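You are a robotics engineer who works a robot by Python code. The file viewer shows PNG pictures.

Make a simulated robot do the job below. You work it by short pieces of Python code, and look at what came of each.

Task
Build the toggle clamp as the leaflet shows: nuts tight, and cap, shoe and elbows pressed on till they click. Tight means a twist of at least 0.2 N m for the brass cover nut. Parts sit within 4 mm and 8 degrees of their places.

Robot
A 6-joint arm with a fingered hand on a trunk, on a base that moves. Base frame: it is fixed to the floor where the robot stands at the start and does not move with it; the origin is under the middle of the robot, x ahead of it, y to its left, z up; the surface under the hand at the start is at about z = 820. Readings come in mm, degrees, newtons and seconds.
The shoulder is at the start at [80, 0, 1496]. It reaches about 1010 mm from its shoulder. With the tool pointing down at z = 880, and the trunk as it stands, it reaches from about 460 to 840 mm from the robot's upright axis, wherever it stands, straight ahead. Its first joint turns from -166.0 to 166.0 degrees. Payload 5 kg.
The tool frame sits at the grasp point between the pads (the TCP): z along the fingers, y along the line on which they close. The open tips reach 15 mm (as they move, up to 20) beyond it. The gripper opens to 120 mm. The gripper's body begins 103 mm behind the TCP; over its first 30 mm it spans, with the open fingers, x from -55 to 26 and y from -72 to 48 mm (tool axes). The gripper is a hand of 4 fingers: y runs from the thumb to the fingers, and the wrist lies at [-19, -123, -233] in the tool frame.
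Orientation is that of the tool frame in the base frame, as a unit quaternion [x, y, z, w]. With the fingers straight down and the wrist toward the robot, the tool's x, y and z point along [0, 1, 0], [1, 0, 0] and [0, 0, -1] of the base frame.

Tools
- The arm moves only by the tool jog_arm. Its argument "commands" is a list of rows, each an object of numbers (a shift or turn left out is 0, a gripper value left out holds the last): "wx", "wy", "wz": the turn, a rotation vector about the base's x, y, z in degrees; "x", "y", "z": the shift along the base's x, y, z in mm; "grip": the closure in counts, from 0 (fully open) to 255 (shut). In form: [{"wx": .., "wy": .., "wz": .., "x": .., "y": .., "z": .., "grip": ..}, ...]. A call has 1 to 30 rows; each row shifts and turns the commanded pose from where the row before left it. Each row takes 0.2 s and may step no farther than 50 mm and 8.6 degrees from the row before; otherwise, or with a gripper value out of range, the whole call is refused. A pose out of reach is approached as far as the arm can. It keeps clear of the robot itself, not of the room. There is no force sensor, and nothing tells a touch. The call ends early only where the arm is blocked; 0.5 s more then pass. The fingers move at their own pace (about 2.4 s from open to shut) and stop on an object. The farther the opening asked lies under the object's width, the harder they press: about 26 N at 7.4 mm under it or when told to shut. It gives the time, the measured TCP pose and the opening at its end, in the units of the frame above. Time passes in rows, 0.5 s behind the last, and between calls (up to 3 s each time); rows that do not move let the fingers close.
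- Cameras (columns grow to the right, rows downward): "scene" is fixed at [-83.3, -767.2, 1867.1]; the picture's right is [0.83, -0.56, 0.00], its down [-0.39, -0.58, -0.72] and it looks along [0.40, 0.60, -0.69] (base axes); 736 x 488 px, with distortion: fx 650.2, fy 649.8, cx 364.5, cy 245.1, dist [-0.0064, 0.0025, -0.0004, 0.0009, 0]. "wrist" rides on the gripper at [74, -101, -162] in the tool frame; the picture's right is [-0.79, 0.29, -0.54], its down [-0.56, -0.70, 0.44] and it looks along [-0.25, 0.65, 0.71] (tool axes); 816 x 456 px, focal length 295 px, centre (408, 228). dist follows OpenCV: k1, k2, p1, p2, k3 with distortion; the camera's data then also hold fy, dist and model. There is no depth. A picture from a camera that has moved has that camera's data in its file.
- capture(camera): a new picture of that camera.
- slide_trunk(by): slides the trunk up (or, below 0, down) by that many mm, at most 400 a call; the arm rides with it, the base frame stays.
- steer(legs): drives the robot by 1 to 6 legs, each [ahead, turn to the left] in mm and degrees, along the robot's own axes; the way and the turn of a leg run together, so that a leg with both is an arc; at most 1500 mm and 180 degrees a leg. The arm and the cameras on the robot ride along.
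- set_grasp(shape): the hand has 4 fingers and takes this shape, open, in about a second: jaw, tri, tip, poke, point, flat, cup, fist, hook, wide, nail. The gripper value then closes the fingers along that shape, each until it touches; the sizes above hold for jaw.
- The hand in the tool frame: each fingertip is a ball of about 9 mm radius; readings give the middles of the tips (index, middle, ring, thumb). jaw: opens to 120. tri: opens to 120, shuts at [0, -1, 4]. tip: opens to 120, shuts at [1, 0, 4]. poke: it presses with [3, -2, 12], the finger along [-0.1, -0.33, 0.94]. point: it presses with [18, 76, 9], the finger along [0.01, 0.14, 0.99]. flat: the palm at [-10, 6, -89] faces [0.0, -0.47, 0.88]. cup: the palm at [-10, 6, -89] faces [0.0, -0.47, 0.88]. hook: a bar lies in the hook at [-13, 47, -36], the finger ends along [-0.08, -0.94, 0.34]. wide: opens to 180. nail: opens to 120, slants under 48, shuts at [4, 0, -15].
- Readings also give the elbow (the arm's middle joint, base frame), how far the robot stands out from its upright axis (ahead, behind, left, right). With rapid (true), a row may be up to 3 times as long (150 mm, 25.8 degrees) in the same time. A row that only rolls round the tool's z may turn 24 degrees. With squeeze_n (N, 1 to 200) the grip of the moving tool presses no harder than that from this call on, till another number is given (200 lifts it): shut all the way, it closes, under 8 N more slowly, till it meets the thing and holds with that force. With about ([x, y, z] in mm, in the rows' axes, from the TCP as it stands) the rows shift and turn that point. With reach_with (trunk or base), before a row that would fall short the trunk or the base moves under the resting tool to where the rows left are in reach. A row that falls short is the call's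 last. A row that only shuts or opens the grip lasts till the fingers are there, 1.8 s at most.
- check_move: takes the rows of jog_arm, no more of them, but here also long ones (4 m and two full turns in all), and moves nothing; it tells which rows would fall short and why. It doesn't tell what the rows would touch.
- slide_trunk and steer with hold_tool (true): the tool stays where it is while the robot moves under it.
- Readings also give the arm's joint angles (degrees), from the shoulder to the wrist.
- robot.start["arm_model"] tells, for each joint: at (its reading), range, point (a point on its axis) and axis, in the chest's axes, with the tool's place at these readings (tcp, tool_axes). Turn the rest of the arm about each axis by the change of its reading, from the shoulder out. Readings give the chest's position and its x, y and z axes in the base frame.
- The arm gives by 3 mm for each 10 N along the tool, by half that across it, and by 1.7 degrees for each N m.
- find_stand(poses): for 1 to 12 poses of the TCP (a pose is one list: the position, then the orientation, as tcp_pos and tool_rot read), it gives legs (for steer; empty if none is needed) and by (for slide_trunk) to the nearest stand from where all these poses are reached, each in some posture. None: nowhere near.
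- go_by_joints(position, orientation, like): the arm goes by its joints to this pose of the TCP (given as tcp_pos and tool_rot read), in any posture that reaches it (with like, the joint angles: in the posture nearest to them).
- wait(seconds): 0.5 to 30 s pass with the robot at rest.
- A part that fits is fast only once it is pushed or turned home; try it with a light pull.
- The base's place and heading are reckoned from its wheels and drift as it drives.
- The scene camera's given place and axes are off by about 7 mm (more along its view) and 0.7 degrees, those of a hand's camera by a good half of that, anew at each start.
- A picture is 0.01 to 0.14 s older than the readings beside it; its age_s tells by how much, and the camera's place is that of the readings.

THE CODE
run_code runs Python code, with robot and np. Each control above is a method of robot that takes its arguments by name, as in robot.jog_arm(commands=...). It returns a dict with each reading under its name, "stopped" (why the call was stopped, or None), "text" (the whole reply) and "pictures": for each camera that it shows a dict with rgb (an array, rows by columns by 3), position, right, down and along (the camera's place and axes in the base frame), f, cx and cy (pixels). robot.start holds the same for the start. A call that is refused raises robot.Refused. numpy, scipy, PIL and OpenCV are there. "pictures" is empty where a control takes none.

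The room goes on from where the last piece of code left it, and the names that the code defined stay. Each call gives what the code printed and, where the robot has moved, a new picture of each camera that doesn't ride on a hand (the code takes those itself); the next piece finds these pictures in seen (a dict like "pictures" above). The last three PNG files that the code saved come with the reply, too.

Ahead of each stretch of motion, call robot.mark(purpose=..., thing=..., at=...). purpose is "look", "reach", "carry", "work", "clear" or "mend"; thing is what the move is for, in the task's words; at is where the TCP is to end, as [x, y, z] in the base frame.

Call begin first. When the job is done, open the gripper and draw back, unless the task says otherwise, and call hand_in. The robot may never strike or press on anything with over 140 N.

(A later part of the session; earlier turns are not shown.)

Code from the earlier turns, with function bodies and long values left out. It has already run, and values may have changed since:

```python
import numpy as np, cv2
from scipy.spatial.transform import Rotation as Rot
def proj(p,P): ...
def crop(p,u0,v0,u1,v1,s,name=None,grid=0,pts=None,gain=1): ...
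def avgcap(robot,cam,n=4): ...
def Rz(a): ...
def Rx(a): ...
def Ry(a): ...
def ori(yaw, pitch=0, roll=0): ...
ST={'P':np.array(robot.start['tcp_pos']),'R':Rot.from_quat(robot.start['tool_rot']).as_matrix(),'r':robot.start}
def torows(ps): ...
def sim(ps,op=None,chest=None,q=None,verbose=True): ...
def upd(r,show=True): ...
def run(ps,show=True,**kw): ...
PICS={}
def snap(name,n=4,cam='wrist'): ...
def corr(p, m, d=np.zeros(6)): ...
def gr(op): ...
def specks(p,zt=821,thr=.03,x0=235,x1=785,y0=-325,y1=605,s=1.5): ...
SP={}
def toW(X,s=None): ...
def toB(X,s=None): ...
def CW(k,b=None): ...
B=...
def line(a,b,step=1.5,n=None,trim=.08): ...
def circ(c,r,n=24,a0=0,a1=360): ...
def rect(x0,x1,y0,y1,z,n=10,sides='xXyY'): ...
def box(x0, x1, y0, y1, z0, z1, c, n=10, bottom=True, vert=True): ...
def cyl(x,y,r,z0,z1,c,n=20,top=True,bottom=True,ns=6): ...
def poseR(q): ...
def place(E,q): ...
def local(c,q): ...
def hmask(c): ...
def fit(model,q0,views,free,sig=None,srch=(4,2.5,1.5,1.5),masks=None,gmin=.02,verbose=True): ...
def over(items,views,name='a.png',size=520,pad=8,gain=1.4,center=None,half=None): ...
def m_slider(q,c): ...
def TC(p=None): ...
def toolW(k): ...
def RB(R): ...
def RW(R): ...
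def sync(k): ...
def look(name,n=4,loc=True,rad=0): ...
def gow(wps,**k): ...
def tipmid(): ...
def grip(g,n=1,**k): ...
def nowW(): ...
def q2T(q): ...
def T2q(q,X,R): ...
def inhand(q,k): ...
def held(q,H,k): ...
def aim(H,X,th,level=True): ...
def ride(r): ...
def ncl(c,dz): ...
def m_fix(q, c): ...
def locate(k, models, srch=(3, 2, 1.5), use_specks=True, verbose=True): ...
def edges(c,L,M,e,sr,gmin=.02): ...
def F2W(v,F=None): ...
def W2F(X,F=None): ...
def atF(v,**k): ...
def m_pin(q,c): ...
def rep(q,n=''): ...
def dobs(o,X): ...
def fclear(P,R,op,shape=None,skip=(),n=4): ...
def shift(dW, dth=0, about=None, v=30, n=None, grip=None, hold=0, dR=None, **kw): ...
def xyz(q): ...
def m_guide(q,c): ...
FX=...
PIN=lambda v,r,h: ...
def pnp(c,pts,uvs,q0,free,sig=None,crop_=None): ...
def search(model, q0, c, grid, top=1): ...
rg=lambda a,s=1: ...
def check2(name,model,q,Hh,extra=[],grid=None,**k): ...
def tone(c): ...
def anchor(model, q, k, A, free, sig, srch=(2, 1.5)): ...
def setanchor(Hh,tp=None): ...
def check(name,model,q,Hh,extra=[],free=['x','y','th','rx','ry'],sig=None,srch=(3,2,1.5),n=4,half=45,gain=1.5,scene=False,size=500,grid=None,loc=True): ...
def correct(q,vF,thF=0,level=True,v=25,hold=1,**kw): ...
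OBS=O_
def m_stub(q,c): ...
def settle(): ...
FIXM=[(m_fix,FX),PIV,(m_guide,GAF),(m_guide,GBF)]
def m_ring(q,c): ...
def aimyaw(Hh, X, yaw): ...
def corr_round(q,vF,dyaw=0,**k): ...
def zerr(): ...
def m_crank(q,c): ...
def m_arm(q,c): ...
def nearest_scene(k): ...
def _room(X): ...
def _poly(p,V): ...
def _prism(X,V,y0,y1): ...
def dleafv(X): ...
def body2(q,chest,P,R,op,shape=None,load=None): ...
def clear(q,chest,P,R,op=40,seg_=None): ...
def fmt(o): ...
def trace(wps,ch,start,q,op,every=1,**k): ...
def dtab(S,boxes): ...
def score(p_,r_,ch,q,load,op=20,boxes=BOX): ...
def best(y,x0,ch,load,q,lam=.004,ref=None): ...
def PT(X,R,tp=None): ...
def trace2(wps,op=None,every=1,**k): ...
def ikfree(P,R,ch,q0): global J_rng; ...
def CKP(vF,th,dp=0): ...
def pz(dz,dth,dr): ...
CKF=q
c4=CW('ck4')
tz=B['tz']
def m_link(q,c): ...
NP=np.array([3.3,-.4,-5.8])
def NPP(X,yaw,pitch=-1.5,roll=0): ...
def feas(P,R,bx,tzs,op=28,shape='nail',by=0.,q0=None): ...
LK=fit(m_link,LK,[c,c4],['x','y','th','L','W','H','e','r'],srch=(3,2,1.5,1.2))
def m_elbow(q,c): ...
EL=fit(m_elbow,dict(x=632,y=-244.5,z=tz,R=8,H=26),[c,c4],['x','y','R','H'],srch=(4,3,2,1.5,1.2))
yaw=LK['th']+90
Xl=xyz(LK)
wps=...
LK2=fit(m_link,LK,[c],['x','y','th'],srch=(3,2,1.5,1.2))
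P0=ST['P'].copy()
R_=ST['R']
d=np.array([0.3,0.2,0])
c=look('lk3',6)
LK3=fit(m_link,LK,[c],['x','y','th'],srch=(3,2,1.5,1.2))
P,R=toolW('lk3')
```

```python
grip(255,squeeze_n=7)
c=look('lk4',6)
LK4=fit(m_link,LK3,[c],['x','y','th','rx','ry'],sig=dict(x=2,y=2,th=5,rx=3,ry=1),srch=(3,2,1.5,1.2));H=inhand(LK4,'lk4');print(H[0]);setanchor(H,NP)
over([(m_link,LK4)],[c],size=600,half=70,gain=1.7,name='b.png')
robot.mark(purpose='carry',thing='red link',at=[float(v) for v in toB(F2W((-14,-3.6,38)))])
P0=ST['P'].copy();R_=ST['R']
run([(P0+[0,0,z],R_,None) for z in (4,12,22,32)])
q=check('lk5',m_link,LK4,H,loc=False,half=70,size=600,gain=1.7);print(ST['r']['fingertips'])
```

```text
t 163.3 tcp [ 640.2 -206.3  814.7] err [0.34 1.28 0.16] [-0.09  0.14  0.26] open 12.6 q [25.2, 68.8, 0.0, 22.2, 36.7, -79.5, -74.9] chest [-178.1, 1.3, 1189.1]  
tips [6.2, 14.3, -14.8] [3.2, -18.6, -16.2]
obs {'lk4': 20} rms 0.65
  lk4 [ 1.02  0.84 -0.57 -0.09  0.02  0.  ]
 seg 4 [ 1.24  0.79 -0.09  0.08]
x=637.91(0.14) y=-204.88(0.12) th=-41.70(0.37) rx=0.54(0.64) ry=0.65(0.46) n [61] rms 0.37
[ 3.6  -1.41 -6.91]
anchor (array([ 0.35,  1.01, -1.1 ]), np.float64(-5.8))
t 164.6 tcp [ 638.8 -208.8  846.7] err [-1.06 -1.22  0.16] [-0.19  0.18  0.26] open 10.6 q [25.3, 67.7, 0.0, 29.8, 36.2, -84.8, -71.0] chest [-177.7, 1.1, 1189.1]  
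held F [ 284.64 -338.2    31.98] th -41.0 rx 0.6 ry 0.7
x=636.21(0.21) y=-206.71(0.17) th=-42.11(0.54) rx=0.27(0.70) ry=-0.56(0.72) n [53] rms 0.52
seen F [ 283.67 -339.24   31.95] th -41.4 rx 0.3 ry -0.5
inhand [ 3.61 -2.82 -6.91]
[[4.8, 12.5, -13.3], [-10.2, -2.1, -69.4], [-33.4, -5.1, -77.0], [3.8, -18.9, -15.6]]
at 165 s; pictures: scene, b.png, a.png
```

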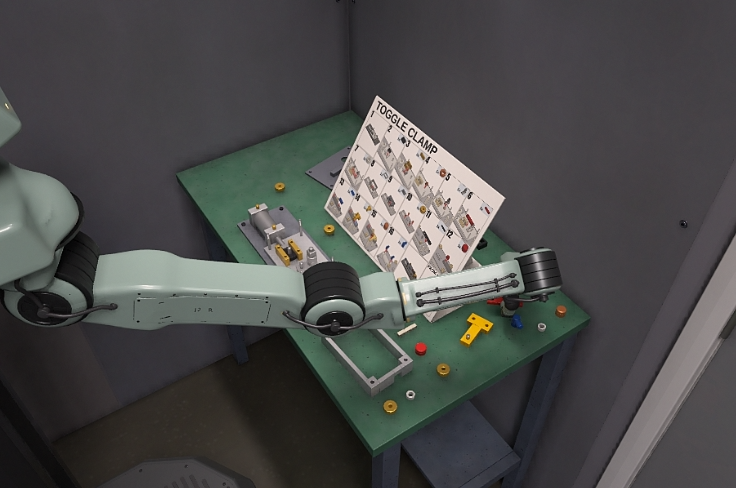

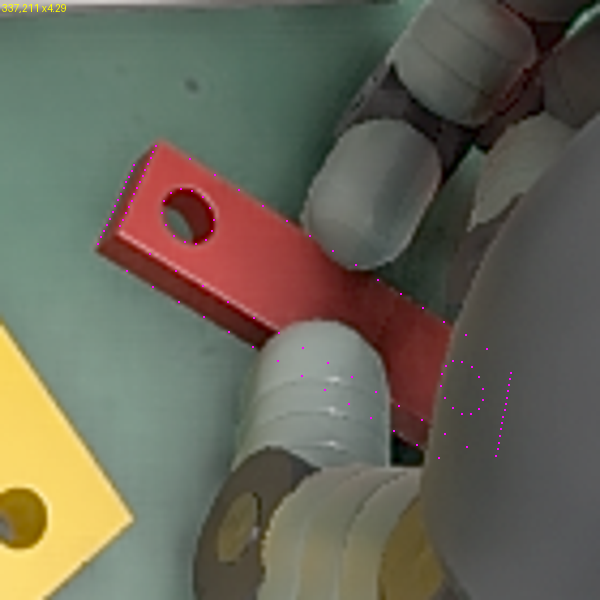

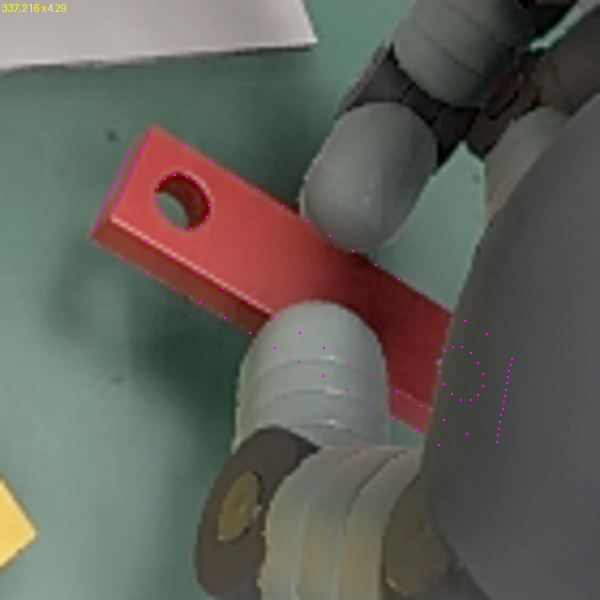

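```python
H=ST['H']
wps=[NPP((615,-228,890),46),NPP((520,-255,945),46,-3)]
ps=trace2(wps,v=[110,170],every=2)
feas(*wps[-1],-179,(1540,),op=12)
gow(wps,v=[110,170])
r=robot.slide_trunk(by=353,hold_tool=True);upd(r)
ST['seg']=3
def LKP(vF,thF,dp=0):
    X=F2W(vF);P,R=aim(H,X,thF+FX['th']);tp=P+R@NP;R2=R@Rx(dp);return (tp-R2@NP,R2)
wps=[LKP((60,-215,135),-5,5),LKP((0,-70,118),35,10),LKP((-14,-6,92),70,8),LKP((-14,-3.6,70),88,2),LKP((-14,-3.6,56),90,0)]
ps=trace2(wps,v=[200,200,120,60,40],w=40,every=1)
for p_,r_,g in ps[10:]:print(fclear(toW(p_),RW(r_),12,n=2))
print(robot.check_move(commands=torows(ps)[:30])['text'][:200])
```

```text
0 [ 639. -209.  851.] [ 26.  67.   0.  31.  36. -86. -70.] e0 leaf 43(fing) wall 78(hand) 
2 [ 620. -226.  878.] [ 28.  65.   0.  41.  37. -93. -67.] e0 leaf 52(hand) wall 96(hand) 
4 [ 578. -241.  908.] [  30.   60.    0.   57.   39. -103.  -63.] e0 leaf 48(fing) wall 140(hand) 
6 [ 531. -255.  935.] [  34.   56.    0.   69.   42. -111.  -59.] e0 leaf 52(fing) wall 187(hand) 
7 [ 523. -257.  939.] [  34.   56.    0.   71.   43. -112.  -58.] e0 leaf 57(fing) wall 195(hand) 
 base -179 trunk 1540 [ 34.  53.   0.  15.  43. -67. -97.] e2 leaf 57(fing) wall 195(hand) table 192(hand)
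sim rows 8 ikerr 0.0 {'leaf': (43, 'fing', 0), 'wall': (78, 'hand', 0), 'table': (103, 'hand', 0), 'q2': (81, 'col', 7)} q [  34.38   55.76    0.     71.18   43.09 -111.97  -58.16]
t 166.7 tcp [ 521.  -257.3  938.4] err [-0.12  0.45 -0.92] [-0.12 -0.22  0.13] open 10.6 q [34.3, 55.5, 0.0, 71.5, 43.1, -111.8, -58.3] chest [-177.6, 1.1, 1189.1]  
t 171.8 tcp [ 520.8 -257.4  939.6] err [-0.32  0.35  0.28] [-0.08 -0.12  0.13] open 10.6 q [34.2, 46.2, 0.0, 36.1, 40.4, -77.8, -87.7] chest [-178.7, 1.0, 1502.0]  
0 [ 517. -248.  940.] [ 34.  45.   0.  40.  40. -80. -87.] e0 leaf 50(fing) wall 200(hand) 
1 [ 500. -218.  942.] [ 32.  40.   0.  49.  38. -87. -88.] e0 leaf 42(fing) wall 216(hand) 
2 [ 481. -186.  944.] [ 30.  36.   0.  57.  37. -92. -89.] e0 leaf 45(fing) wall 236(hand) 
3 [ 461. -151.  946.] [ 27.  33.   0.  64.  36. -98. -90.] e0 leaf 55(fing) wall 256(hand) 
4 [ 442. -118.  948.] [  24.   30.    0.   70.   35. -103.  -91.] e0 leaf 74(fing) wall 277(hand) 
5 [423. -86. 949.] [  20.   27.    0.   75.   34. -107.  -93.] e0 leaf 92(fing) wall 298(hand) 
6 [409. -55. 948.] [  17.   25.    0.   78.   33. -110.  -96.] e0 leaf 107(fing) wall 314(wrist) 
7 [397. -27. 944.] [  13.   24.    0.   80.   32. -112. -100.] e0 leaf 120(fing) wall 314(hand) 
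8 [386.   0. 941.] [   9.   23.    0.   81.   30. -114. -103.] e0 leaf 132(fing) wall 315(hand) 
9 [374.  29. 938.] [   5.   22.    0.   83.   29. -115. -107.] e4 leaf 145(fing) wall 317(hand) 
10 [363.  56. 934.] [   1.   21.    0.   83.   27. -115. -111.] e13 leaf 155(fing) wall 319(hand) 
11 [356.  77. 930.] [  -2.   21.    0.   82.   26. -115. -116.] e20 leaf 160(fing) wall 317(wrist) 
12 [352.  92. 924.] [  -5.   22.    0.   80.   24. -115. -121.] e27 leaf 157(fing) wall 313(wrist) 
13 [349. 106. 918.] [  -7.   23.    0.   78.   23. -115. -127.] e32 leaf 155(fing) wall 309(wrist) 
14 [345. 121. 913.] [ -10.   24.    0.   75.   21. -115. -133.] e36 leaf 152(fing) wall 306(wrist) 
15 [342. 131. 906.] [ -12.   25.    0.   72.   19. -115. -139.] e40 leaf 149(fing) wall 302(wrist) 
16 [341. 135. 898.] [ -13.   27.    0.   67.   17. -115. -147.] e43 leaf 143(fing) wall 293(wrist) 
17 [340. 136. 889.] [ -14.   29.    0.   61.   14. -115. -154.] e43 leaf 136(fing) wall 285(wrist) 
18 [340. 136. 881.] [ -15.   31.    0.   56.   12. -115. -158.] e37 leaf 130(wrist) wall 279(wrist) 
19 [340. 136. 874.] [ -15.   32.    0.   52.   12. -115. -160.] e30 leaf 123(wrist) wall 276(wrist) 
20 [340. 136. 871.] [ -15.   33.    0.   51.   12. -115. -160.] e27 leaf 120(wrist) wall 275(wrist) 
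[(44.1, 'idx1', 'cranktop'), (47.6, 'idx1', 'crank')]
[(39.6, 'idx2', 'cranktop'), (43.3, 'idx2', 'crank')]
[(35.3, 'idx2', 'cranktop'), (38.5, 'idx2', 'crank')]
[(27.5, 'thb2', 'cranktop'), (33.5, 'thb2', 'crank')]
[(21.7, 'thb2', 'cranktop'), (27.5, 'thb2', 'crank')]
[(18.6, 'thb2', 'cranktop'), (23.2, 'thb2', 'crank')]
[(12.3, 'thb1', 'cranktop'), (16.7, 'thb2', 'crank')]
[(8.0, 'thb1', 'cranktop'), (8.6, 'thb1', 'crank')]
[(3.8, 'thb1', 'crank'), (7.9, 'thb1', 'cranktop')]
[(2.4, 'thb1', 'crank'), (8.7, 'thb1', 'cranktop')]
[(2.6, 'thb1', 'crank'), (8.6, 'thb1', 'cranktop')]
would fall short: row 11, 12, 13, 14, 15, 16, 17, 18 (row 11: joint 5 at its end (1 is at the shoulder); short by 24.0 mm and 6.0 degrees; the last pose is in reach with the trunk moved by 50.0 mm; wi
at 172 s; pictures: scene
```

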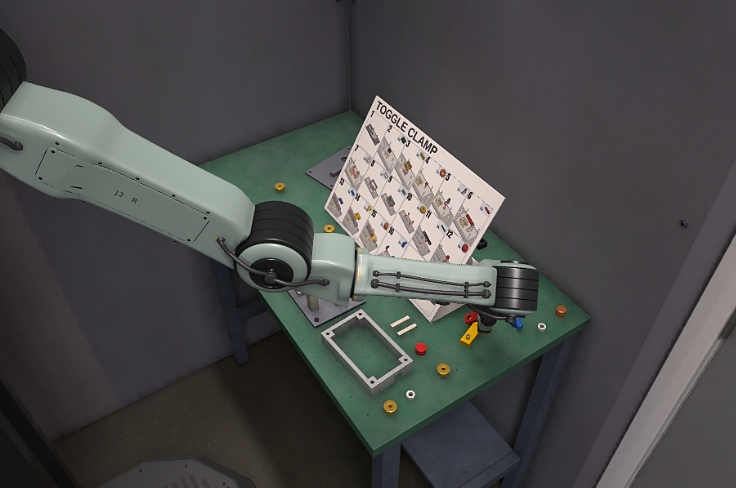

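```python
print(r['stopped'])
r=robot.slide_trunk(by=46);ride(r)
OBS['crank']=('c',12,-30,10.6,57);OBS['crsq']=('b',4.5,19.5,-37.5,-22.5,71)
wps=[LKP((60,-215,145),-5,5),LKP((0,-70,118),35,11),LKP((-14,-6,92),70,9),LKP((-14,-3.6,70),88,2),LKP((-14,-3.6,56),90,0)]
ps=trace2(wps,v=[200,200,120,60,40],w=40,every=1)
print(robot.check_move(commands=torows(ps)[:30])['text'][:200])
for z in(50,44):
    P,R=LKP((-14,-3.6,z),90,0);print(z,fclear(P,R,11),fclear(P,R,24));feas(P,R,-179,(1548,))
```

```text
None
t 173.0 tcp [ 521.6 -257.4  984.5] err [0. 0. 0.] [0. 0. 0.] open 10.6 q [34.3, 46.6, 0.0, 35.0, 40.5, -77.2, -88.2] chest [-178.5, -1.2, 1549.6]  
[-181.8, 1.1, 0.2]
0 [ 518. -247.  983.] [ 34.  44.   0.  39.  40. -80. -88.] e0 leaf 63(fing) wall 200(hand) 
1 [ 501. -218.  979.] [ 32.  40.   0.  47.  39. -85. -89.] e0 leaf 59(fing) wall 216(hand) 
2 [ 481. -186.  975.] [ 29.  36.   0.  54.  37. -90. -90.] e0 leaf 58(fing) wall 235(hand) 
3 [ 461. -152.  970.] [ 27.  32.   0.  60.  36. -95. -92.] e0 leaf 67(fing) wall 256(hand) 
4 [ 442. -119.  966.] [ 24.  29.   0.  65.  35. -98. -94.] e0 leaf 83(fing) wall 277(hand) 
5 [423. -85. 961.] [  20.   27.    0.   70.   33. -102.  -96.] e0 leaf 99(fing) wall 298(hand) 
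6 [409. -56. 956.] [  17.   25.    0.   72.   32. -104.  -99.] e0 leaf 111(fing) wall 313(wrist) 
7 [397. -27. 951.] [  13.   23.    0.   74.   30. -106. -103.] e0 leaf 123(fing) wall 314(wrist) 
8 [386.   1. 946.] [   9.   22.    0.   75.   29. -108. -107.] e0 leaf 135(fing) wall 316(hand) 
9 [374.  30. 940.] [   5.   21.    0.   76.   27. -109. -110.] e0 leaf 147(fing) wall 318(hand) 
10 [363.  56. 935.] [   0.   20.    0.   77.   25. -110. -114.] e0 leaf 156(fing) wall 322(hand) 
11 [356.  77. 930.] [  -3.   20.    0.   76.   24. -111. -119.] e0 leaf 161(fing) wall 321(wrist) 
12 [352.  92. 924.] [  -6.   21.    0.   73.   22. -112. -124.] e0 leaf 158(fing) wall 316(wrist) 
13 [349. 107. 918.] [  -8.   22.    0.   70.   21. -113. -130.] e0 leaf 155(fing) wall 313(wrist) 
14 [345. 121. 912.] [ -11.   23.    0.   68.   19. -113. -136.] e0 leaf 153(fing) wall 311(wrist) 
15 [342. 132. 906.] [ -13.   25.    0.   64.   17. -113. -142.] e0 leaf 149(fing) wall 306(wrist) 
16 [341. 135. 898.] [ -14.   28.    0.   57.   15. -114. -149.] e0 leaf 143(fing) wall 297(wrist) 
17 [340. 136. 888.] [ -15.   31.    0.   49.   13. -113. -156.] e0 leaf 136(fing) wall 287(wrist) 
18 [340. 136. 880.] [ -15.   34.    0.   42.   11. -111. -160.] e0 leaf 131(fing) wall 281(wrist) 
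19 [340. 136. 874.] [ -15.   36.    0.   37.   11. -109. -162.] e0 leaf 124(wrist) wall 277(wrist) 
20 [340. 136. 871.] [ -15.   37.    0.   34.   11. -108. -163.] e0 leaf 121(wrist) wall 276(wrist) 
every row is in reach
fingertips at the last pose, as now bent (base frame): [[324.0, 133.0, 887.0], [341.0, 149.0, 941.0], [344.0, 171.0, 948.0], [356.0, 134.0, 887.0]]
50 [(3.6, 'thb1', 'crank'), (3.6, 'thb1', 'crsq'), (7.5, 'idx2', 'guideB'), (7.7, 'thb2', 'guideA')] [(5.1, 'thb1', 'crsq'), (5.3, 'thb2', 'crank'), (7.6, 'thb2', 'guideA'), (7.8, 'idx2', 'guideB')]
 base -179 trunk 1548 [ -15.   38.    0.   32.   11. -106. -163.] e0 leaf 115(fing) wall 276(wrist) table 116(hand)
44 [(1.8, 'idx2', 'guideB'), (2.1, 'thb2', 'guideA'), (2.5, 'thb1', 'crank'), (3.5, 'thb1', 'crsq')] [(2.1, 'thb2', 'guideA'), (2.2, 'idx2', 'guideB'), (4.7, 'thb1', 'crank'), (5.0, 'thb1', 'crsq')]
 base -179 trunk 1548 [ -15.   39.    0.   28.   10. -104. -163.] e0 leaf 112(fing) wall 276(wrist) table 110(hand)
at 173 s; pictures: scene
```

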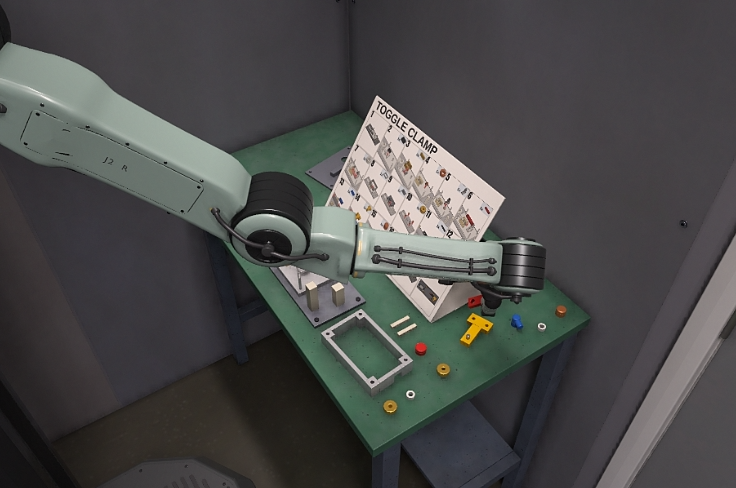

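```python
wps=[LKP((60,-215,145),-5,5),LKP((0,-65,118),35,11),LKP((-14,0,92),70,9),LKP((-14,0,70),88,2),LKP((-14,-2.5,56),90,0)]
robot.mark(purpose='carry',thing='red link',at=[float(v) for v in toB(LKP((-14,-3.6,44),90)[0])])
gow(wps,v=[200,200,120,60,40],w=40,hold=2)
CKM=(m_crank,dict(CKF,**atF((12,-30.05,28.3),th=179.6,rx=0,ry=0)))
FIXM[:]=[FIXM[0]]+FIXM[2:]
q=check('lk6',m_link,LK4,H,half=75,size=700,gain=1.6,scene=True)
cc=CW('lk6');cq=fit(m_crank,CKM[1],[cc],['th'],srch=(2,1.5));rep(cq)
```

```text
sim rows 23 ikerr 0.0 {'leaf': (58, 'fing', 2), 'wall': (201, 'hand', 0), 'table': (122, 'hand', 20), 'q2': (45, 'col', 10)} q [ -15.46   37.      0.     34.15   10.81 -107.65 -162.44]
t 177.7 tcp [337.5 138.4 872.4] err [-0.36  0.81  1.5 ] [-0.18 -0.03  0.15] open 8.1 q [-15.5, 36.5, 0.0, 35.1, 10.7, -108.2, -162.3] chest [-178.6, 1.3, 1550.0]  
locate lk6 [-1.34 -0.72  1.45 -0.22  0.07 -0.09] n 418 15 rms 0.68
held F [-14.39  -1.27  56.67] th 90.1 rx -0.2 ry 0.1
x=342.98(0.43) y=135.12(0.35) th=86.28(1.22) rx=-3.10(1.36) ry=-1.79(1.47) n [28] rms 1.07
seen F [-11.76  -0.74  56.67] th 81.7 rx -5.6 ry -3.8
inhand [ 3.02 -5.44 -6.96]
th=178.65(0.15) n [170] rms 1.13
 F [ 12.   -30.05  28.3 ] th 179.3 rx 0.0 ry 0.0
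at 178 s; pictures: scene, a.png
```

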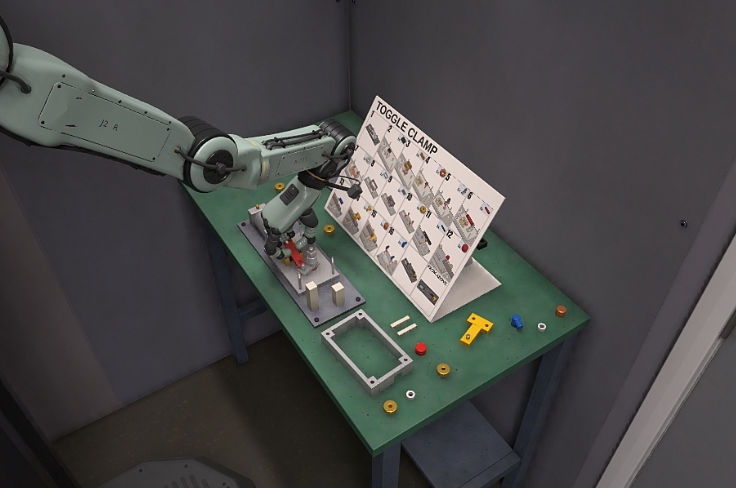

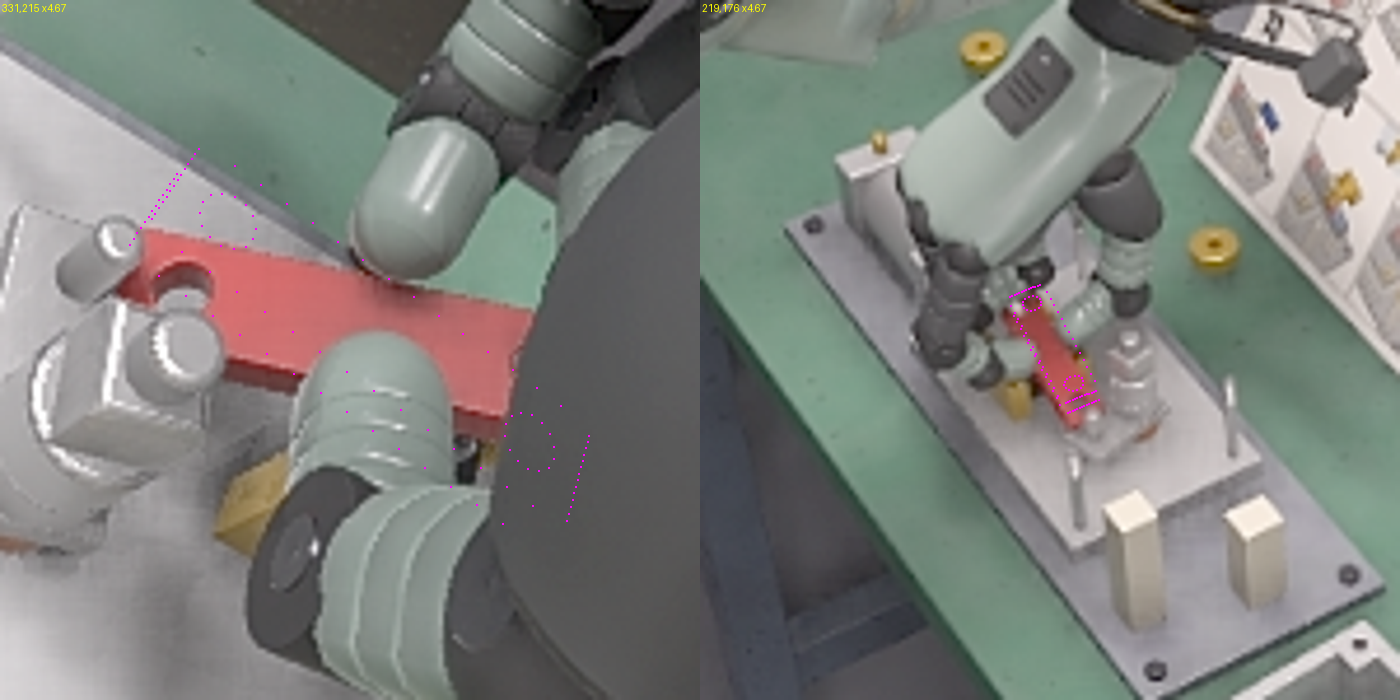

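```python
S=corr(avgcap(robot,'scene',12),B['scene']);print(ST['r']['fingertips'])
crop(PICS['lk6'],325,225,465,335,9,'w.png',gain=1.5,grid=10)
crop(S,265,215,335,285,14,'s.png',gain=1.4,grid=10)
q0=held(LK4,H,'lk6');best=[]
for ry in(-20,-28,-36):
    q1=dict(q0,ry=ry);q1=search(m_link,q1,cc,dict(x=rg(4,1),y=rg(4,1),z=rg(4,2),th=rg(6,3)))
    q1=fit(m_link,q1,[cc,S],['x','y','z','th','rx','ry'],sig=dict(x=3,y=3,z=3,th=5,rx=5,ry=8),srch=(3,2,1.5));rep(q1);best.append(q1)
over([(m_link,best[1])],[cc,S],size=700,half=60,gain=1.6)
```

```text
[[4.7, 12.7, -13.1], [-10.2, -2.1, -69.4], [-33.4, -5.1, -77.0], [1.7, -17.8, -16.6]]
x=342.97(0.14) y=137.26(0.10) z=876.77(0.20) th=94.87(0.42) rx=-3.85(0.86) ry=-24.60(0.54) n [41, 89] rms 1.09
 F [-13.62   1.24  54.66] th 95.6 rx -3.9 ry -24.6
x=343.26(0.14) y=137.22(0.11) z=877.19(0.19) th=89.01(0.52) rx=0.43(0.73) ry=-35.36(0.51) n [44, 105] rms 1.07
 F [-13.33   1.2   55.08] th 89.7 rx 0.4 ry -35.4
x=343.48(0.13) y=137.02(0.10) z=877.44(0.19) th=88.26(0.51) rx=0.36(0.73) ry=-36.15(0.48) n [46, 108] rms 1.05
 F [-13.1    1.    55.33] th 88.9 rx 0.4 ry -36.1
at 178 s; pictures: w.png, s.png, a.png
```

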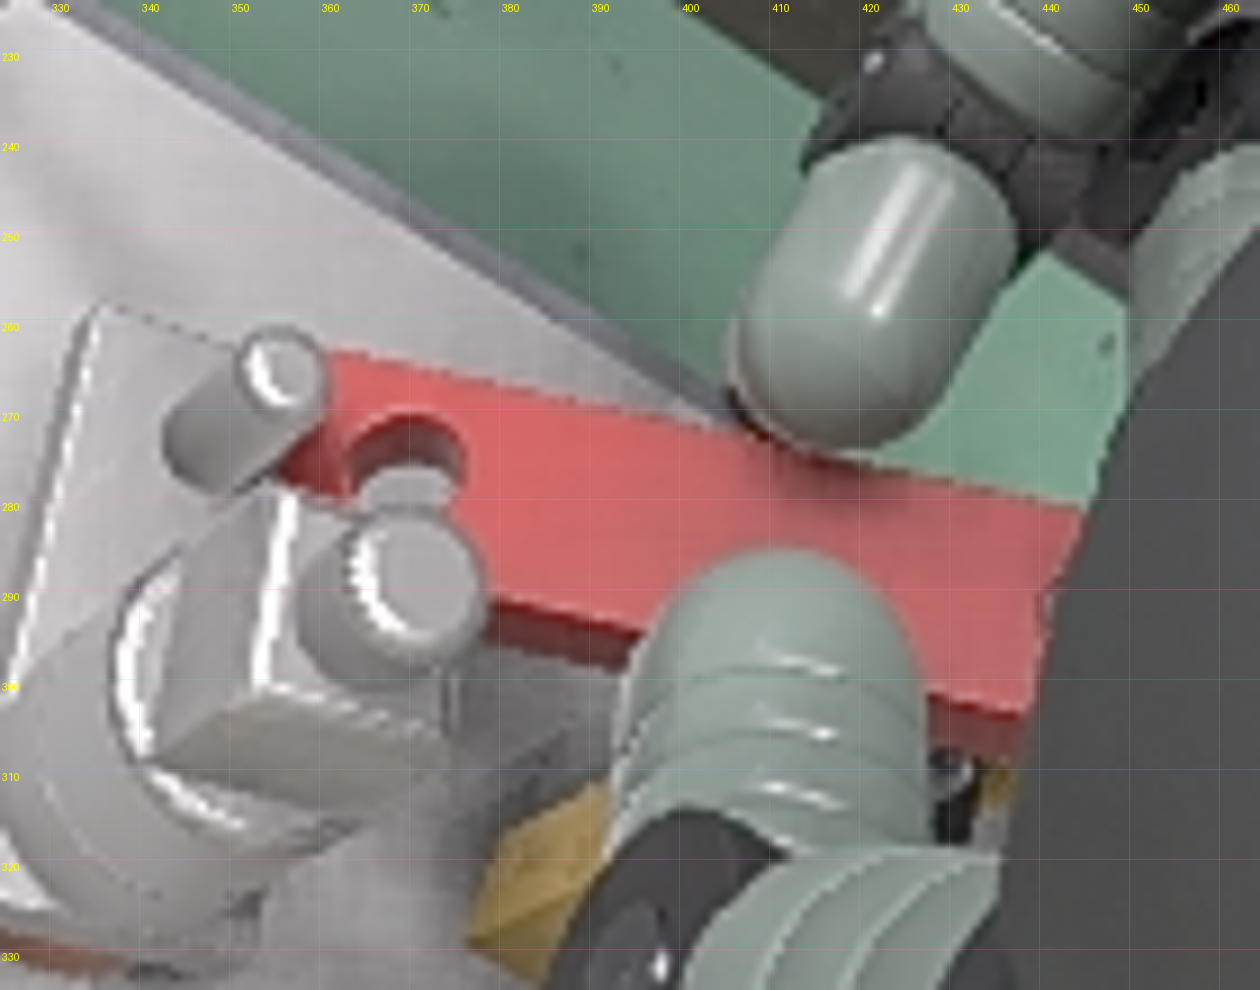

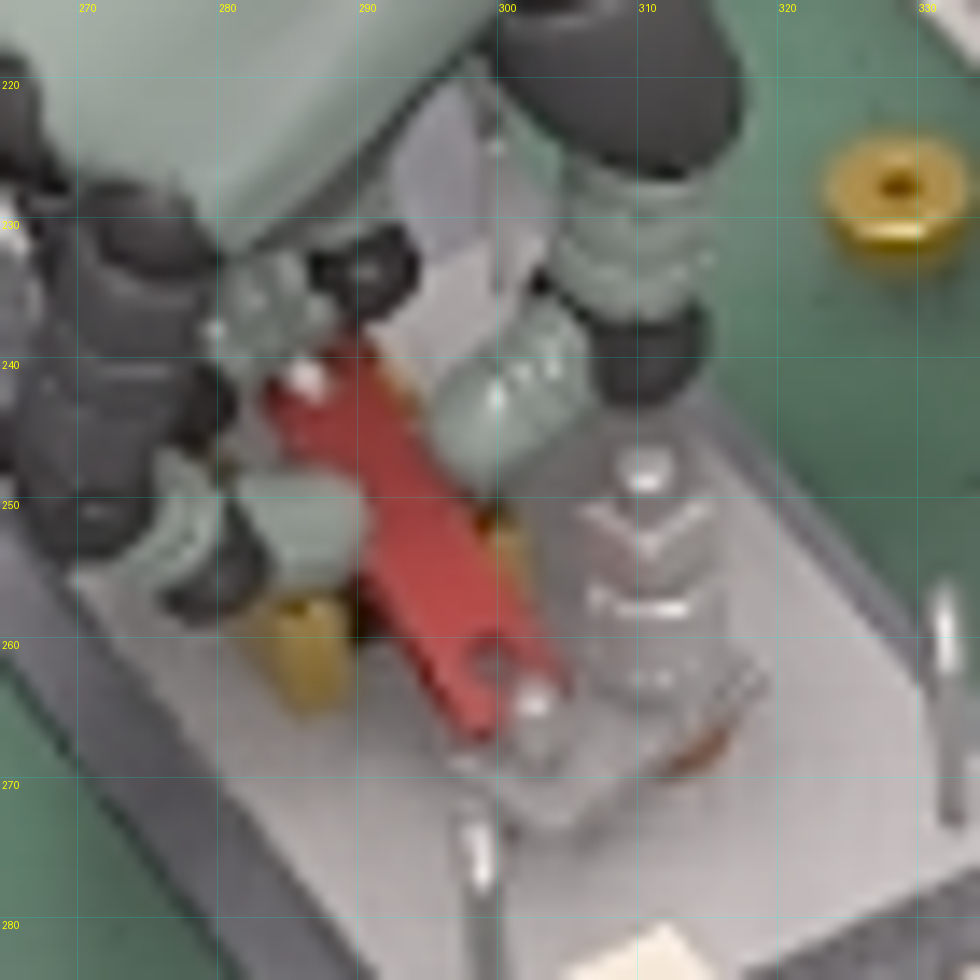

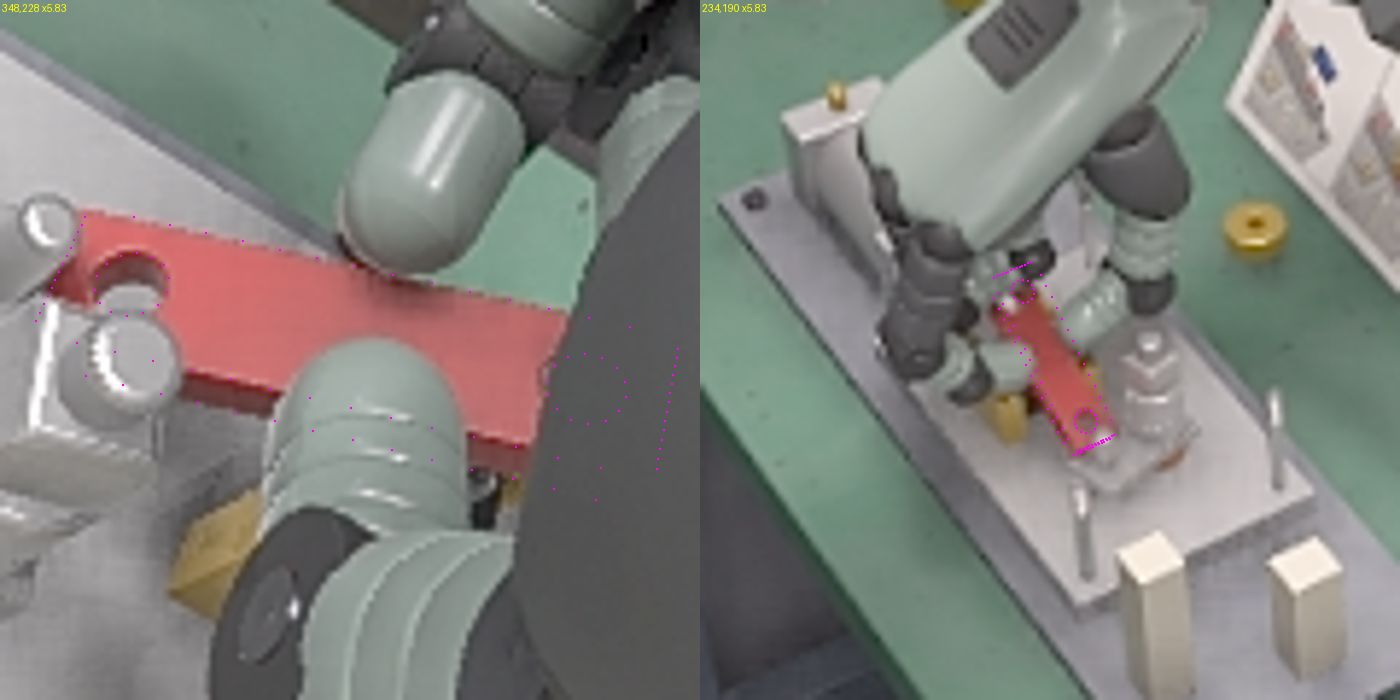

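```python
cq=search(m_crank,CKM[1],cc,dict(th=rg(25,1)));cq=fit(m_crank,cq,[cc,S],['th'],srch=(2,1.5));rep(cq)
over([(m_crank,cq)],[cc,S],size=700,half=50,gain=1.3)
print('pin',W2F(xyz(cq)+poseR(cq)@[26,0,20.5]))
for s in(-1,1):
    for z in(0,7):print(s,z,W2F(xyz(best[1])+poseR(best[1])@[35.4*s,0,z]))
```

```text
th=194.16(0.11) n [182, 183] rms 1.10
 F [ 12.   -30.05  28.3 ] th 194.8 rx 0.0 ry 0.0
pin [-13.13 -36.71  48.8 ]
-1 0 [-13.64 -27.67  34.59]
-1 7 [-13.61 -31.72  40.3 ]
1 0 [-13.01  30.06  75.57]
1 7 [-12.99  26.01  81.28]
at 178 s; pictures: a.png
```

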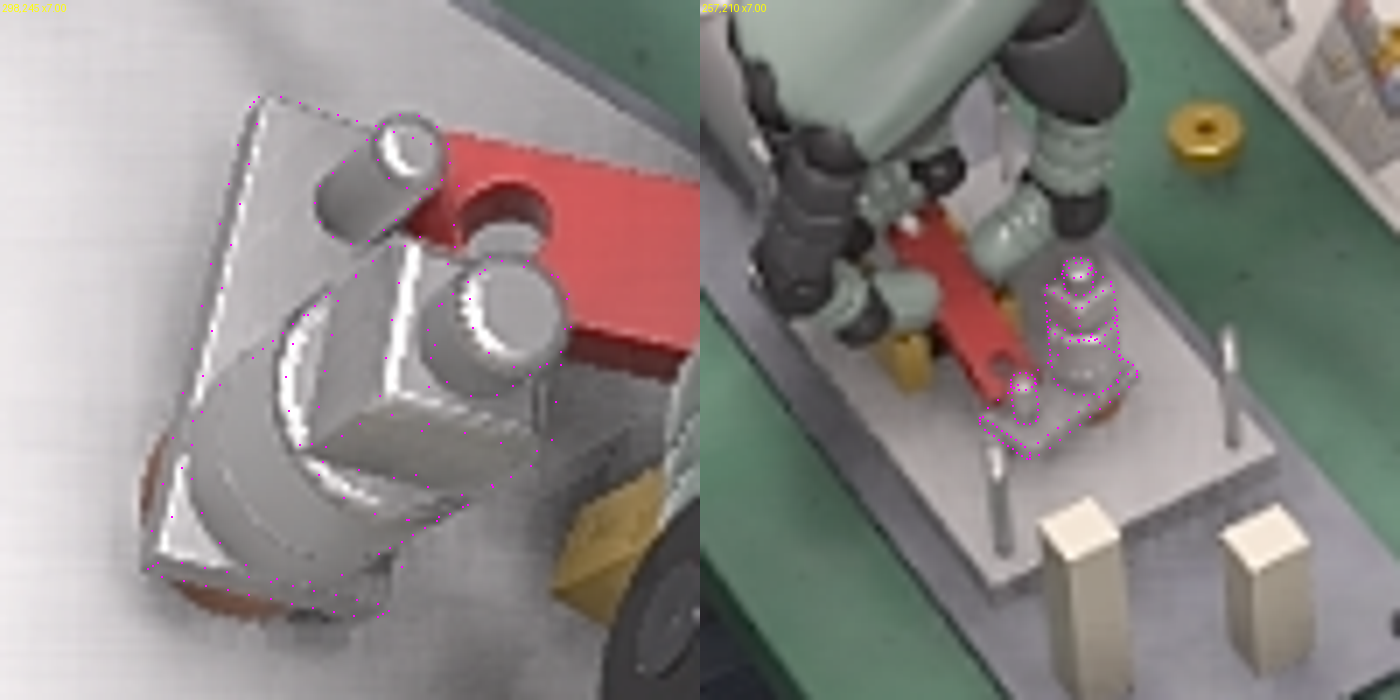

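```python
LKT=best[1];H2=inhand(LKT,'lk6');print(H2[0],np.degrees(Rot.from_matrix(H[1].T@H2[1]).as_rotvec()))
P6,R6=toolW('lk6');print('NP',W2F(P6+R6@NP))
def dobs(o,X):
    if o[0]=='r':
        v=Rz(-o[4])@np.array([X[0]-o[1],X[1]-o[2],0]);h=np.hypot(max(abs(v[0])-o[3],0),max(abs(v[1])-o[3],0))
    elif o[0]=='b':h=np.hypot(max(o[1]-X[0],X[0]-o[2],0),max(o[3]-X[1],X[1]-o[4],0))
    else:h=max(np.hypot(X[0]-o[1],X[1]-o[2])-o[3],0)
    return np.hypot(h,max(X[2]-o[-1],0))
OBS['crsq']=('r',12,-30,7.5,15,71);OBS['cpin']=('c',-13.1,-36.7,4,49)
def holepose(Hh,vF,thF,tilt,end=-1):
    Rl=Rz(thF+FX['th'])@Ry(-tilt);X=F2W(vF)-Rl@np.array([26.5*end,0,0]);R=Rl@Hh[1].T;return X-R@Hh[0],R
for nm,v,th,ti in(('above',(-13.1,-37.2,53),96,15),('hook',(-13.1,-37.2,46),96,15),('hook',(-13.1,-37.2,46),96,10),('hook',(-13.1,-37.2,46),92,10),('drag',(-14,-30,44),90,12),('end',(-14,-30,39.5),90,9),('end',(-14,-30,39.5),90,15)):
    P,R=holepose(H2,v,th,ti);print(nm,th,ti,'NP',W2F(P+R@NP),fclear(P,R,13,n=4));feas(P,R,-179,(1550,1510))
```

```text
[ 1.1  -3.85 -5.37] [  0.46 -35.51  -0.54]
NP [-16.82  -0.92  55.58]
above 96 15 NP [-19.05 -13.93  61.05] [(2.2, 'thb1', 'crsq'), (6.6, 'thb1', 'cranktop'), (10.0, 'thb2', 'crank'), (20.6, 'thb2', 'guideA')]
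 base -179 trunk 1550 [ -23.   48.    0.    9.   -4.  -98. -153.] e6 leaf 124(fing) wall 292(wrist) table 109(hand)
 base -179 trunk 1510 [ -23.   37.    0.   38.   -5. -115. -155.] e11 leaf 124(fing) wall 289(wrist) table 109(hand)
hook 96 15 NP [-19.05 -13.93  54.05] [(1.5, 'thb1', 'crsq'), (5.0, 'thb1', 'crank'), (6.6, 'thb1', 'cranktop'), (14.2, 'thb2', 'guideA')]
 base -179 trunk 1550 [ -23.   42.    0.   21.   -4. -105. -154.] e10 leaf 120(fing) wall 297(wrist) table 102(hand)
 base -179 trunk 1510 [ -23.   38.    0.   35.   -5. -115. -154.] e0 leaf 120(fing) wall 289(wrist) table 102(hand)
hook 96 10 NP [-19.11 -13.32  51.95] [(3.4, 'thb1', 'crsq'), (4.9, 'thb1', 'crank'), (8.4, 'thb1', 'cranktop'), (11.4, 'thb2', 'guideA')]
 base -179 trunk 1550 [ -25.   41.    0.   22.   -7. -107. -150.] e22 leaf 119(fing) wall 307(wrist) table 93(hand)
 base -179 trunk 1510 [ -25.   43.    0.   23.   -7. -110. -150.] e0 leaf 119(wrist) wall 290(wrist) table 93(hand)
hook 92 10 NP [-17.43 -12.96  51.95] [(1.2, 'thb1', 'crsq'), (3.5, 'thb2', 'crank'), (6.8, 'thb1', 'cranktop'), (11.2, 'ring', 'guideB')]
 base -179 trunk 1550 [ -24.   42.    0.   22.   -5. -107. -147.] e27 leaf 117(fing) wall 300(wrist) table 93(hand)
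 base -179 trunk 1510 [ -24.   48.    0.   14.   -5. -105. -147.] e1 leaf 111(wrist) wall 281(wrist) table 93(hand)
drag 90 12 NP [-17.49  -5.85  50.79] [(6.6, 'thb1', 'crsq'), (7.5, 'thb1', 'crank'), (7.9, 'idx2', 'guideB'), (8.5, 'thb2', 'guideA')]
 base -179 trunk 1550 [ -23.   42.    0.   22.   -2. -107. -147.] e27 leaf 117(fing) wall 296(wrist) table 95(hand)
 base -179 trunk 1510 [ -23.   48.    0.   14.   -2. -105. -147.] e1 leaf 109(wrist) wall 277(wrist) table 95(hand)
end 90 9 NP [-17.49  -5.52  45.02] [(1.9, 'idx2', 'guideB'), (2.5, 'thb2', 'guideA'), (3.7, 'mid', 'spin'), (3.9, 'ring', 'stud-1+1')]
 base -179 trunk 1550 [ -24.   41.    0.   22.   -4. -107. -145.] e37 leaf 114(fing) wall 303(wrist) table 85(hand)
 base -179 trunk 1510 [ -24.   43.    0.   23.   -4. -110. -145.] e14 leaf 114(fing) wall 287(wrist) table 85(hand)
end 90 15 NP [-17.49  -6.24  47.55] [(5.2, 'idx2', 'guideB'), (5.4, 'thb1', 'crank'), (5.5, 'thb1', 'crsq'), (5.8, 'thb2', 'guideA')]
 base -179 trunk 1550 [ -22.   42.    0.   22.   -1. -105. -149.] e22 leaf 115(fing) wall 293(wrist) table 95(hand)
 base -179 trunk 1510 [ -22.   44.    0.   23.   -1. -108. -149.] e0 leaf 109(wrist) wall 276(wrist) table 95(hand)
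at 178 s; pictures: none, as the robot has not moved
```

```python
Pw,Rw=nowW();Np=Pw+Rw@NP
def npm(d,dyaw=0,droll=0,dpitch=0):
    R=Rz(dyaw)@Rw@Ry(droll)@Rx(dpitch);return (toB(Np+np.array(d,float)-R@NP),RB(R),None)
ps=[npm((0,.8,3),0,1),npm((0,1,8),.5,5),npm((-.5,0,12),2,10),npm((-1.5,-2,14),4,15),npm((-2,-4,14),5.5,18),npm((-2,-4,14),5.5,18)]
sim(ps);t=robot.check_move(commands=torows(ps))['text'];print(t[:300]);assert t.startswith('every row')
for p_,r_,g in ps:print(fclear(toW(p_),RW(r_),13,n=2))
robot.mark(purpose='mend',thing='red link',at=[float(v) for v in ps[-1][0]])
run(ps)
def check2(name,model,q,Hh,grid,free=['x','y','z','th','rx','ry'],sig=None,extra=[],half=55,size=700,gain=1.5,srch=(3,2,1.5),ns=12,smask=None):
    p=snap(name,5);p['seg']=ST['seg'];SP[name]=specks(CW(name),B['tz'],thr=.02);S=corr(avgcap(robot,'scene',ns),B['scene']);ST['S']=S
    q0=held(q,Hh,name);c=CW(name)
    uv=proj(c,place(model(q0,local(c,q0)),q0)[:,:3]);m=np.zeros((456,816),np.uint8);cv2.fillConvexPoly(m,cv2.convexHull(uv.astype(np.int32)),255);p['extra']=cv2.dilate(m,np.ones((5,5)))
    c=locate(name,FIXM+extra);SP.pop(name);q0=held(q,Hh,name);rep(q0,'held')
    if grid:q0=search(model,q0,c,grid)
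    q1=fit(model,q0,[c,S],free,srch=srch,sig=sig or dict(x=2,y=2,z=1.5,th=3,rx=2,ry=6));rep(q1,'seen')
    over([(model,q1)]+extra,[c,S],gain=gain,size=size,center=xyz(q1),half=half);return q1
q=check2('lk7',m_link,LKT,H2,dict(ry=rg(14,2),y=rg(2,1),x=rg(2,1)),extra=[(m_crank,cq)]);print(ST['r']['fingertips'])
```

```text
sim rows 6 ikerr 1.4 {'leaf': (122, 'wrist', 0), 'wall': (275, 'wrist', 1), 'table': (120, 'hand', 5), 'q2': (62, 'col', 0)} q [ -22.54   48.83    0.      9.09   -2.22  -99.4  -154.37]
every row is in reach
fingertips at the last pose, as now bent (base frame): [[322.0, 131.0, 899.0], [337.0, 165.0, 948.0], [337.0, 188.0, 947.0], [353.0, 136.0, 900.0]]
[(5.4, 'thb1', 'crsq'), (10.5, 'thb1', 'crank')]
[(7.8, 'thb1', 'crsq'), (12.5, 'thb1', 'cranktop')]
[(10.4, 'thb1', 'crsq'), (13.7, 'thb1', 'cranktop')]
[(11.7, 'thb1', 'crsq'), (14.2, 'thb1', 'cranktop')]
[(11.4, 'thb1', 'crsq'), (13.8, 'thb1', 'cranktop')]
[(11.4, 'thb1', 'crsq'), (13.8, 'thb1', 'cranktop')]
t 179.1 tcp [334.4 133.1 885.2] err [-1.25  1.52  1.02] [-0.04 -0.3  -0.15] open 8.1 q [-22.8, 47.8, 0.0, 11.1, -2.2, -100.3, -154.0] chest [-177.7, 0.2, 1550.9]  
locate lk7 [-0.51 -1.45  1.01 -0.22 -0.14 -0.12] n 523 23 rms 0.66
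held F [-15.94  -3.28  67.94] th 95.2 rx 0.4 ry -17.3
x=339.54(0.13) y=132.31(0.06) z=887.66(0.16) th=97.05(0.30) rx=0.26(0.71) ry=-14.86(0.37) n [48, 93] rms 0.89
seen F [-16.98  -3.76  65.56] th 97.7 rx 0.3 ry -14.9
[[4.7, 12.7, -13.1], [-10.2, -2.1, -69.4], [-33.4, -5.1, -77.0], [1.7, -17.8, -16.6]]
at 179 s; pictures: scene, a.png
```

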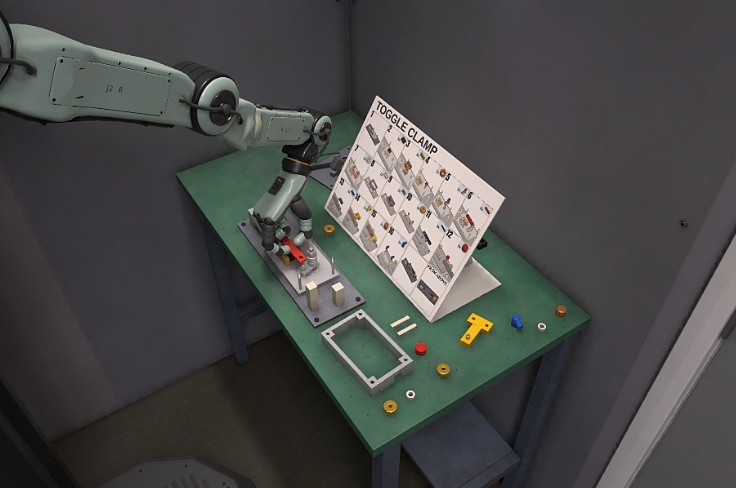

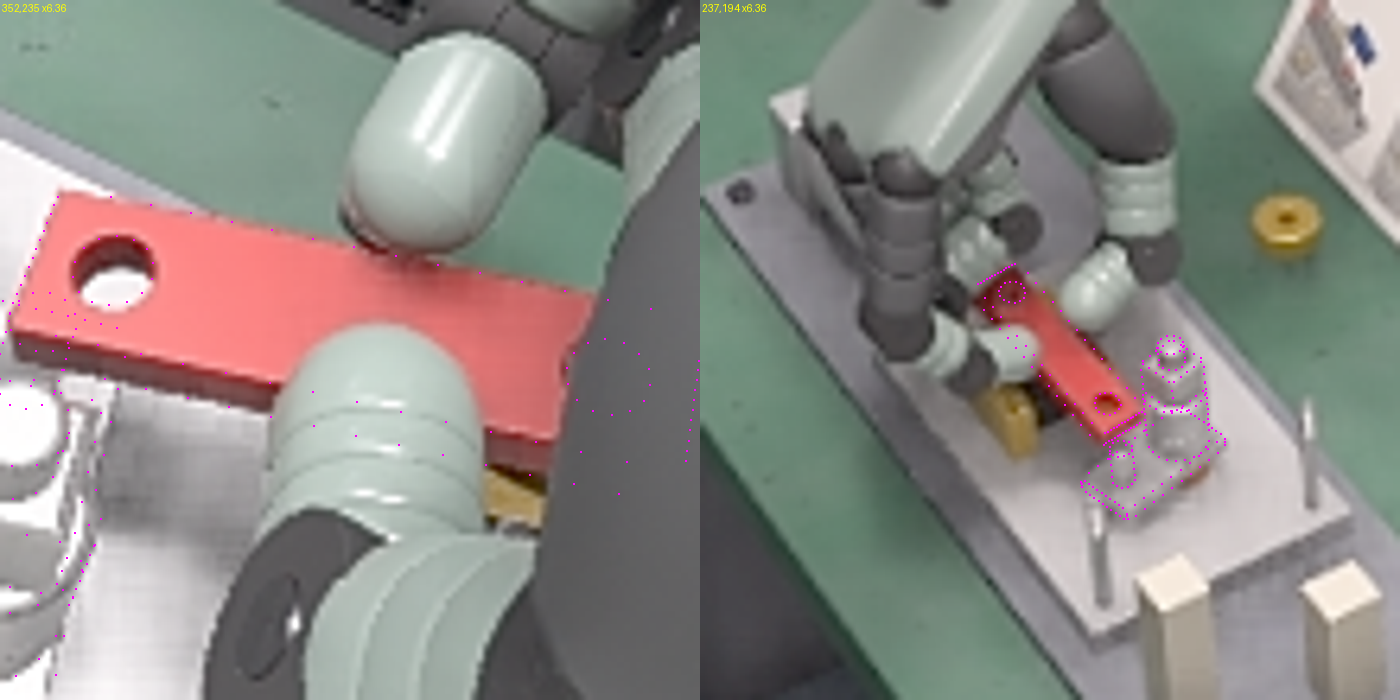

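```python
q=check2('lk8',m_link,q,inhand(q,'lk7'),None,extra=[(m_crank,cq)],gain=1.1)
c8=CW('lk8');S=ST['S']
cq2=fit(m_crank,cq,[c8,S],['x','y','th'],sig=dict(x=.4,y=.4),srch=(2,1.5));rep(cq2)
def holes(q): return [W2F(xyz(q)+poseR(q)@[s*26.5,0,0]) for s in(-1,1)]
print(holes(q),inhand(q,'lk8')[0],H2[0]);print('pin',W2F(xyz(cq2)+poseR(cq2)@[26,0,20.5]))
# scene camera check on the fixture
dS=fit(m_crank,cq,[S],['x','y','th'],srch=(2,1.5));rep(dS)
crop(PICS['lk8'],305,235,465,345,8,'w.png',gain=1.0,grid=10)
```

```text
locate lk8 [-0.52 -1.37  0.98 -0.2  -0.13 -0.12] n 525 23 rms 0.66
held F [-16.97  -3.75  65.56] th 97.7 rx 0.3 ry -14.9
x=338.80(0.12) y=132.29(0.06) z=886.89(0.15) th=98.55(0.27) rx=0.29(0.70) ry=-13.54(0.34) n [48, 91] rms 0.70
seen F [-17.73  -3.78  64.79] th 99.2 rx 0.3 ry -13.5
x=368.40(0.04) y=105.47(0.03) th=193.93(0.15) n [157, 187] rms 1.08
 F [ 12.19 -30.25  28.3 ] th 194.6 rx 0.0 ry 0.0
[array([-13.63, -29.22,  58.59]), array([-21.83,  21.66,  70.99])] [ 0.45 -2.04 -2.25] [ 1.1  -3.85 -5.37]
pin [-12.97 -36.81  48.8 ]
x=368.39(0.11) y=104.49(0.15) th=192.43(0.55) n [187] rms 0.99
 F [ 12.19 -31.23  28.3 ] th 193.1 rx 0.0 ry 0.0
at 179 s; pictures: a.png, w.png
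```

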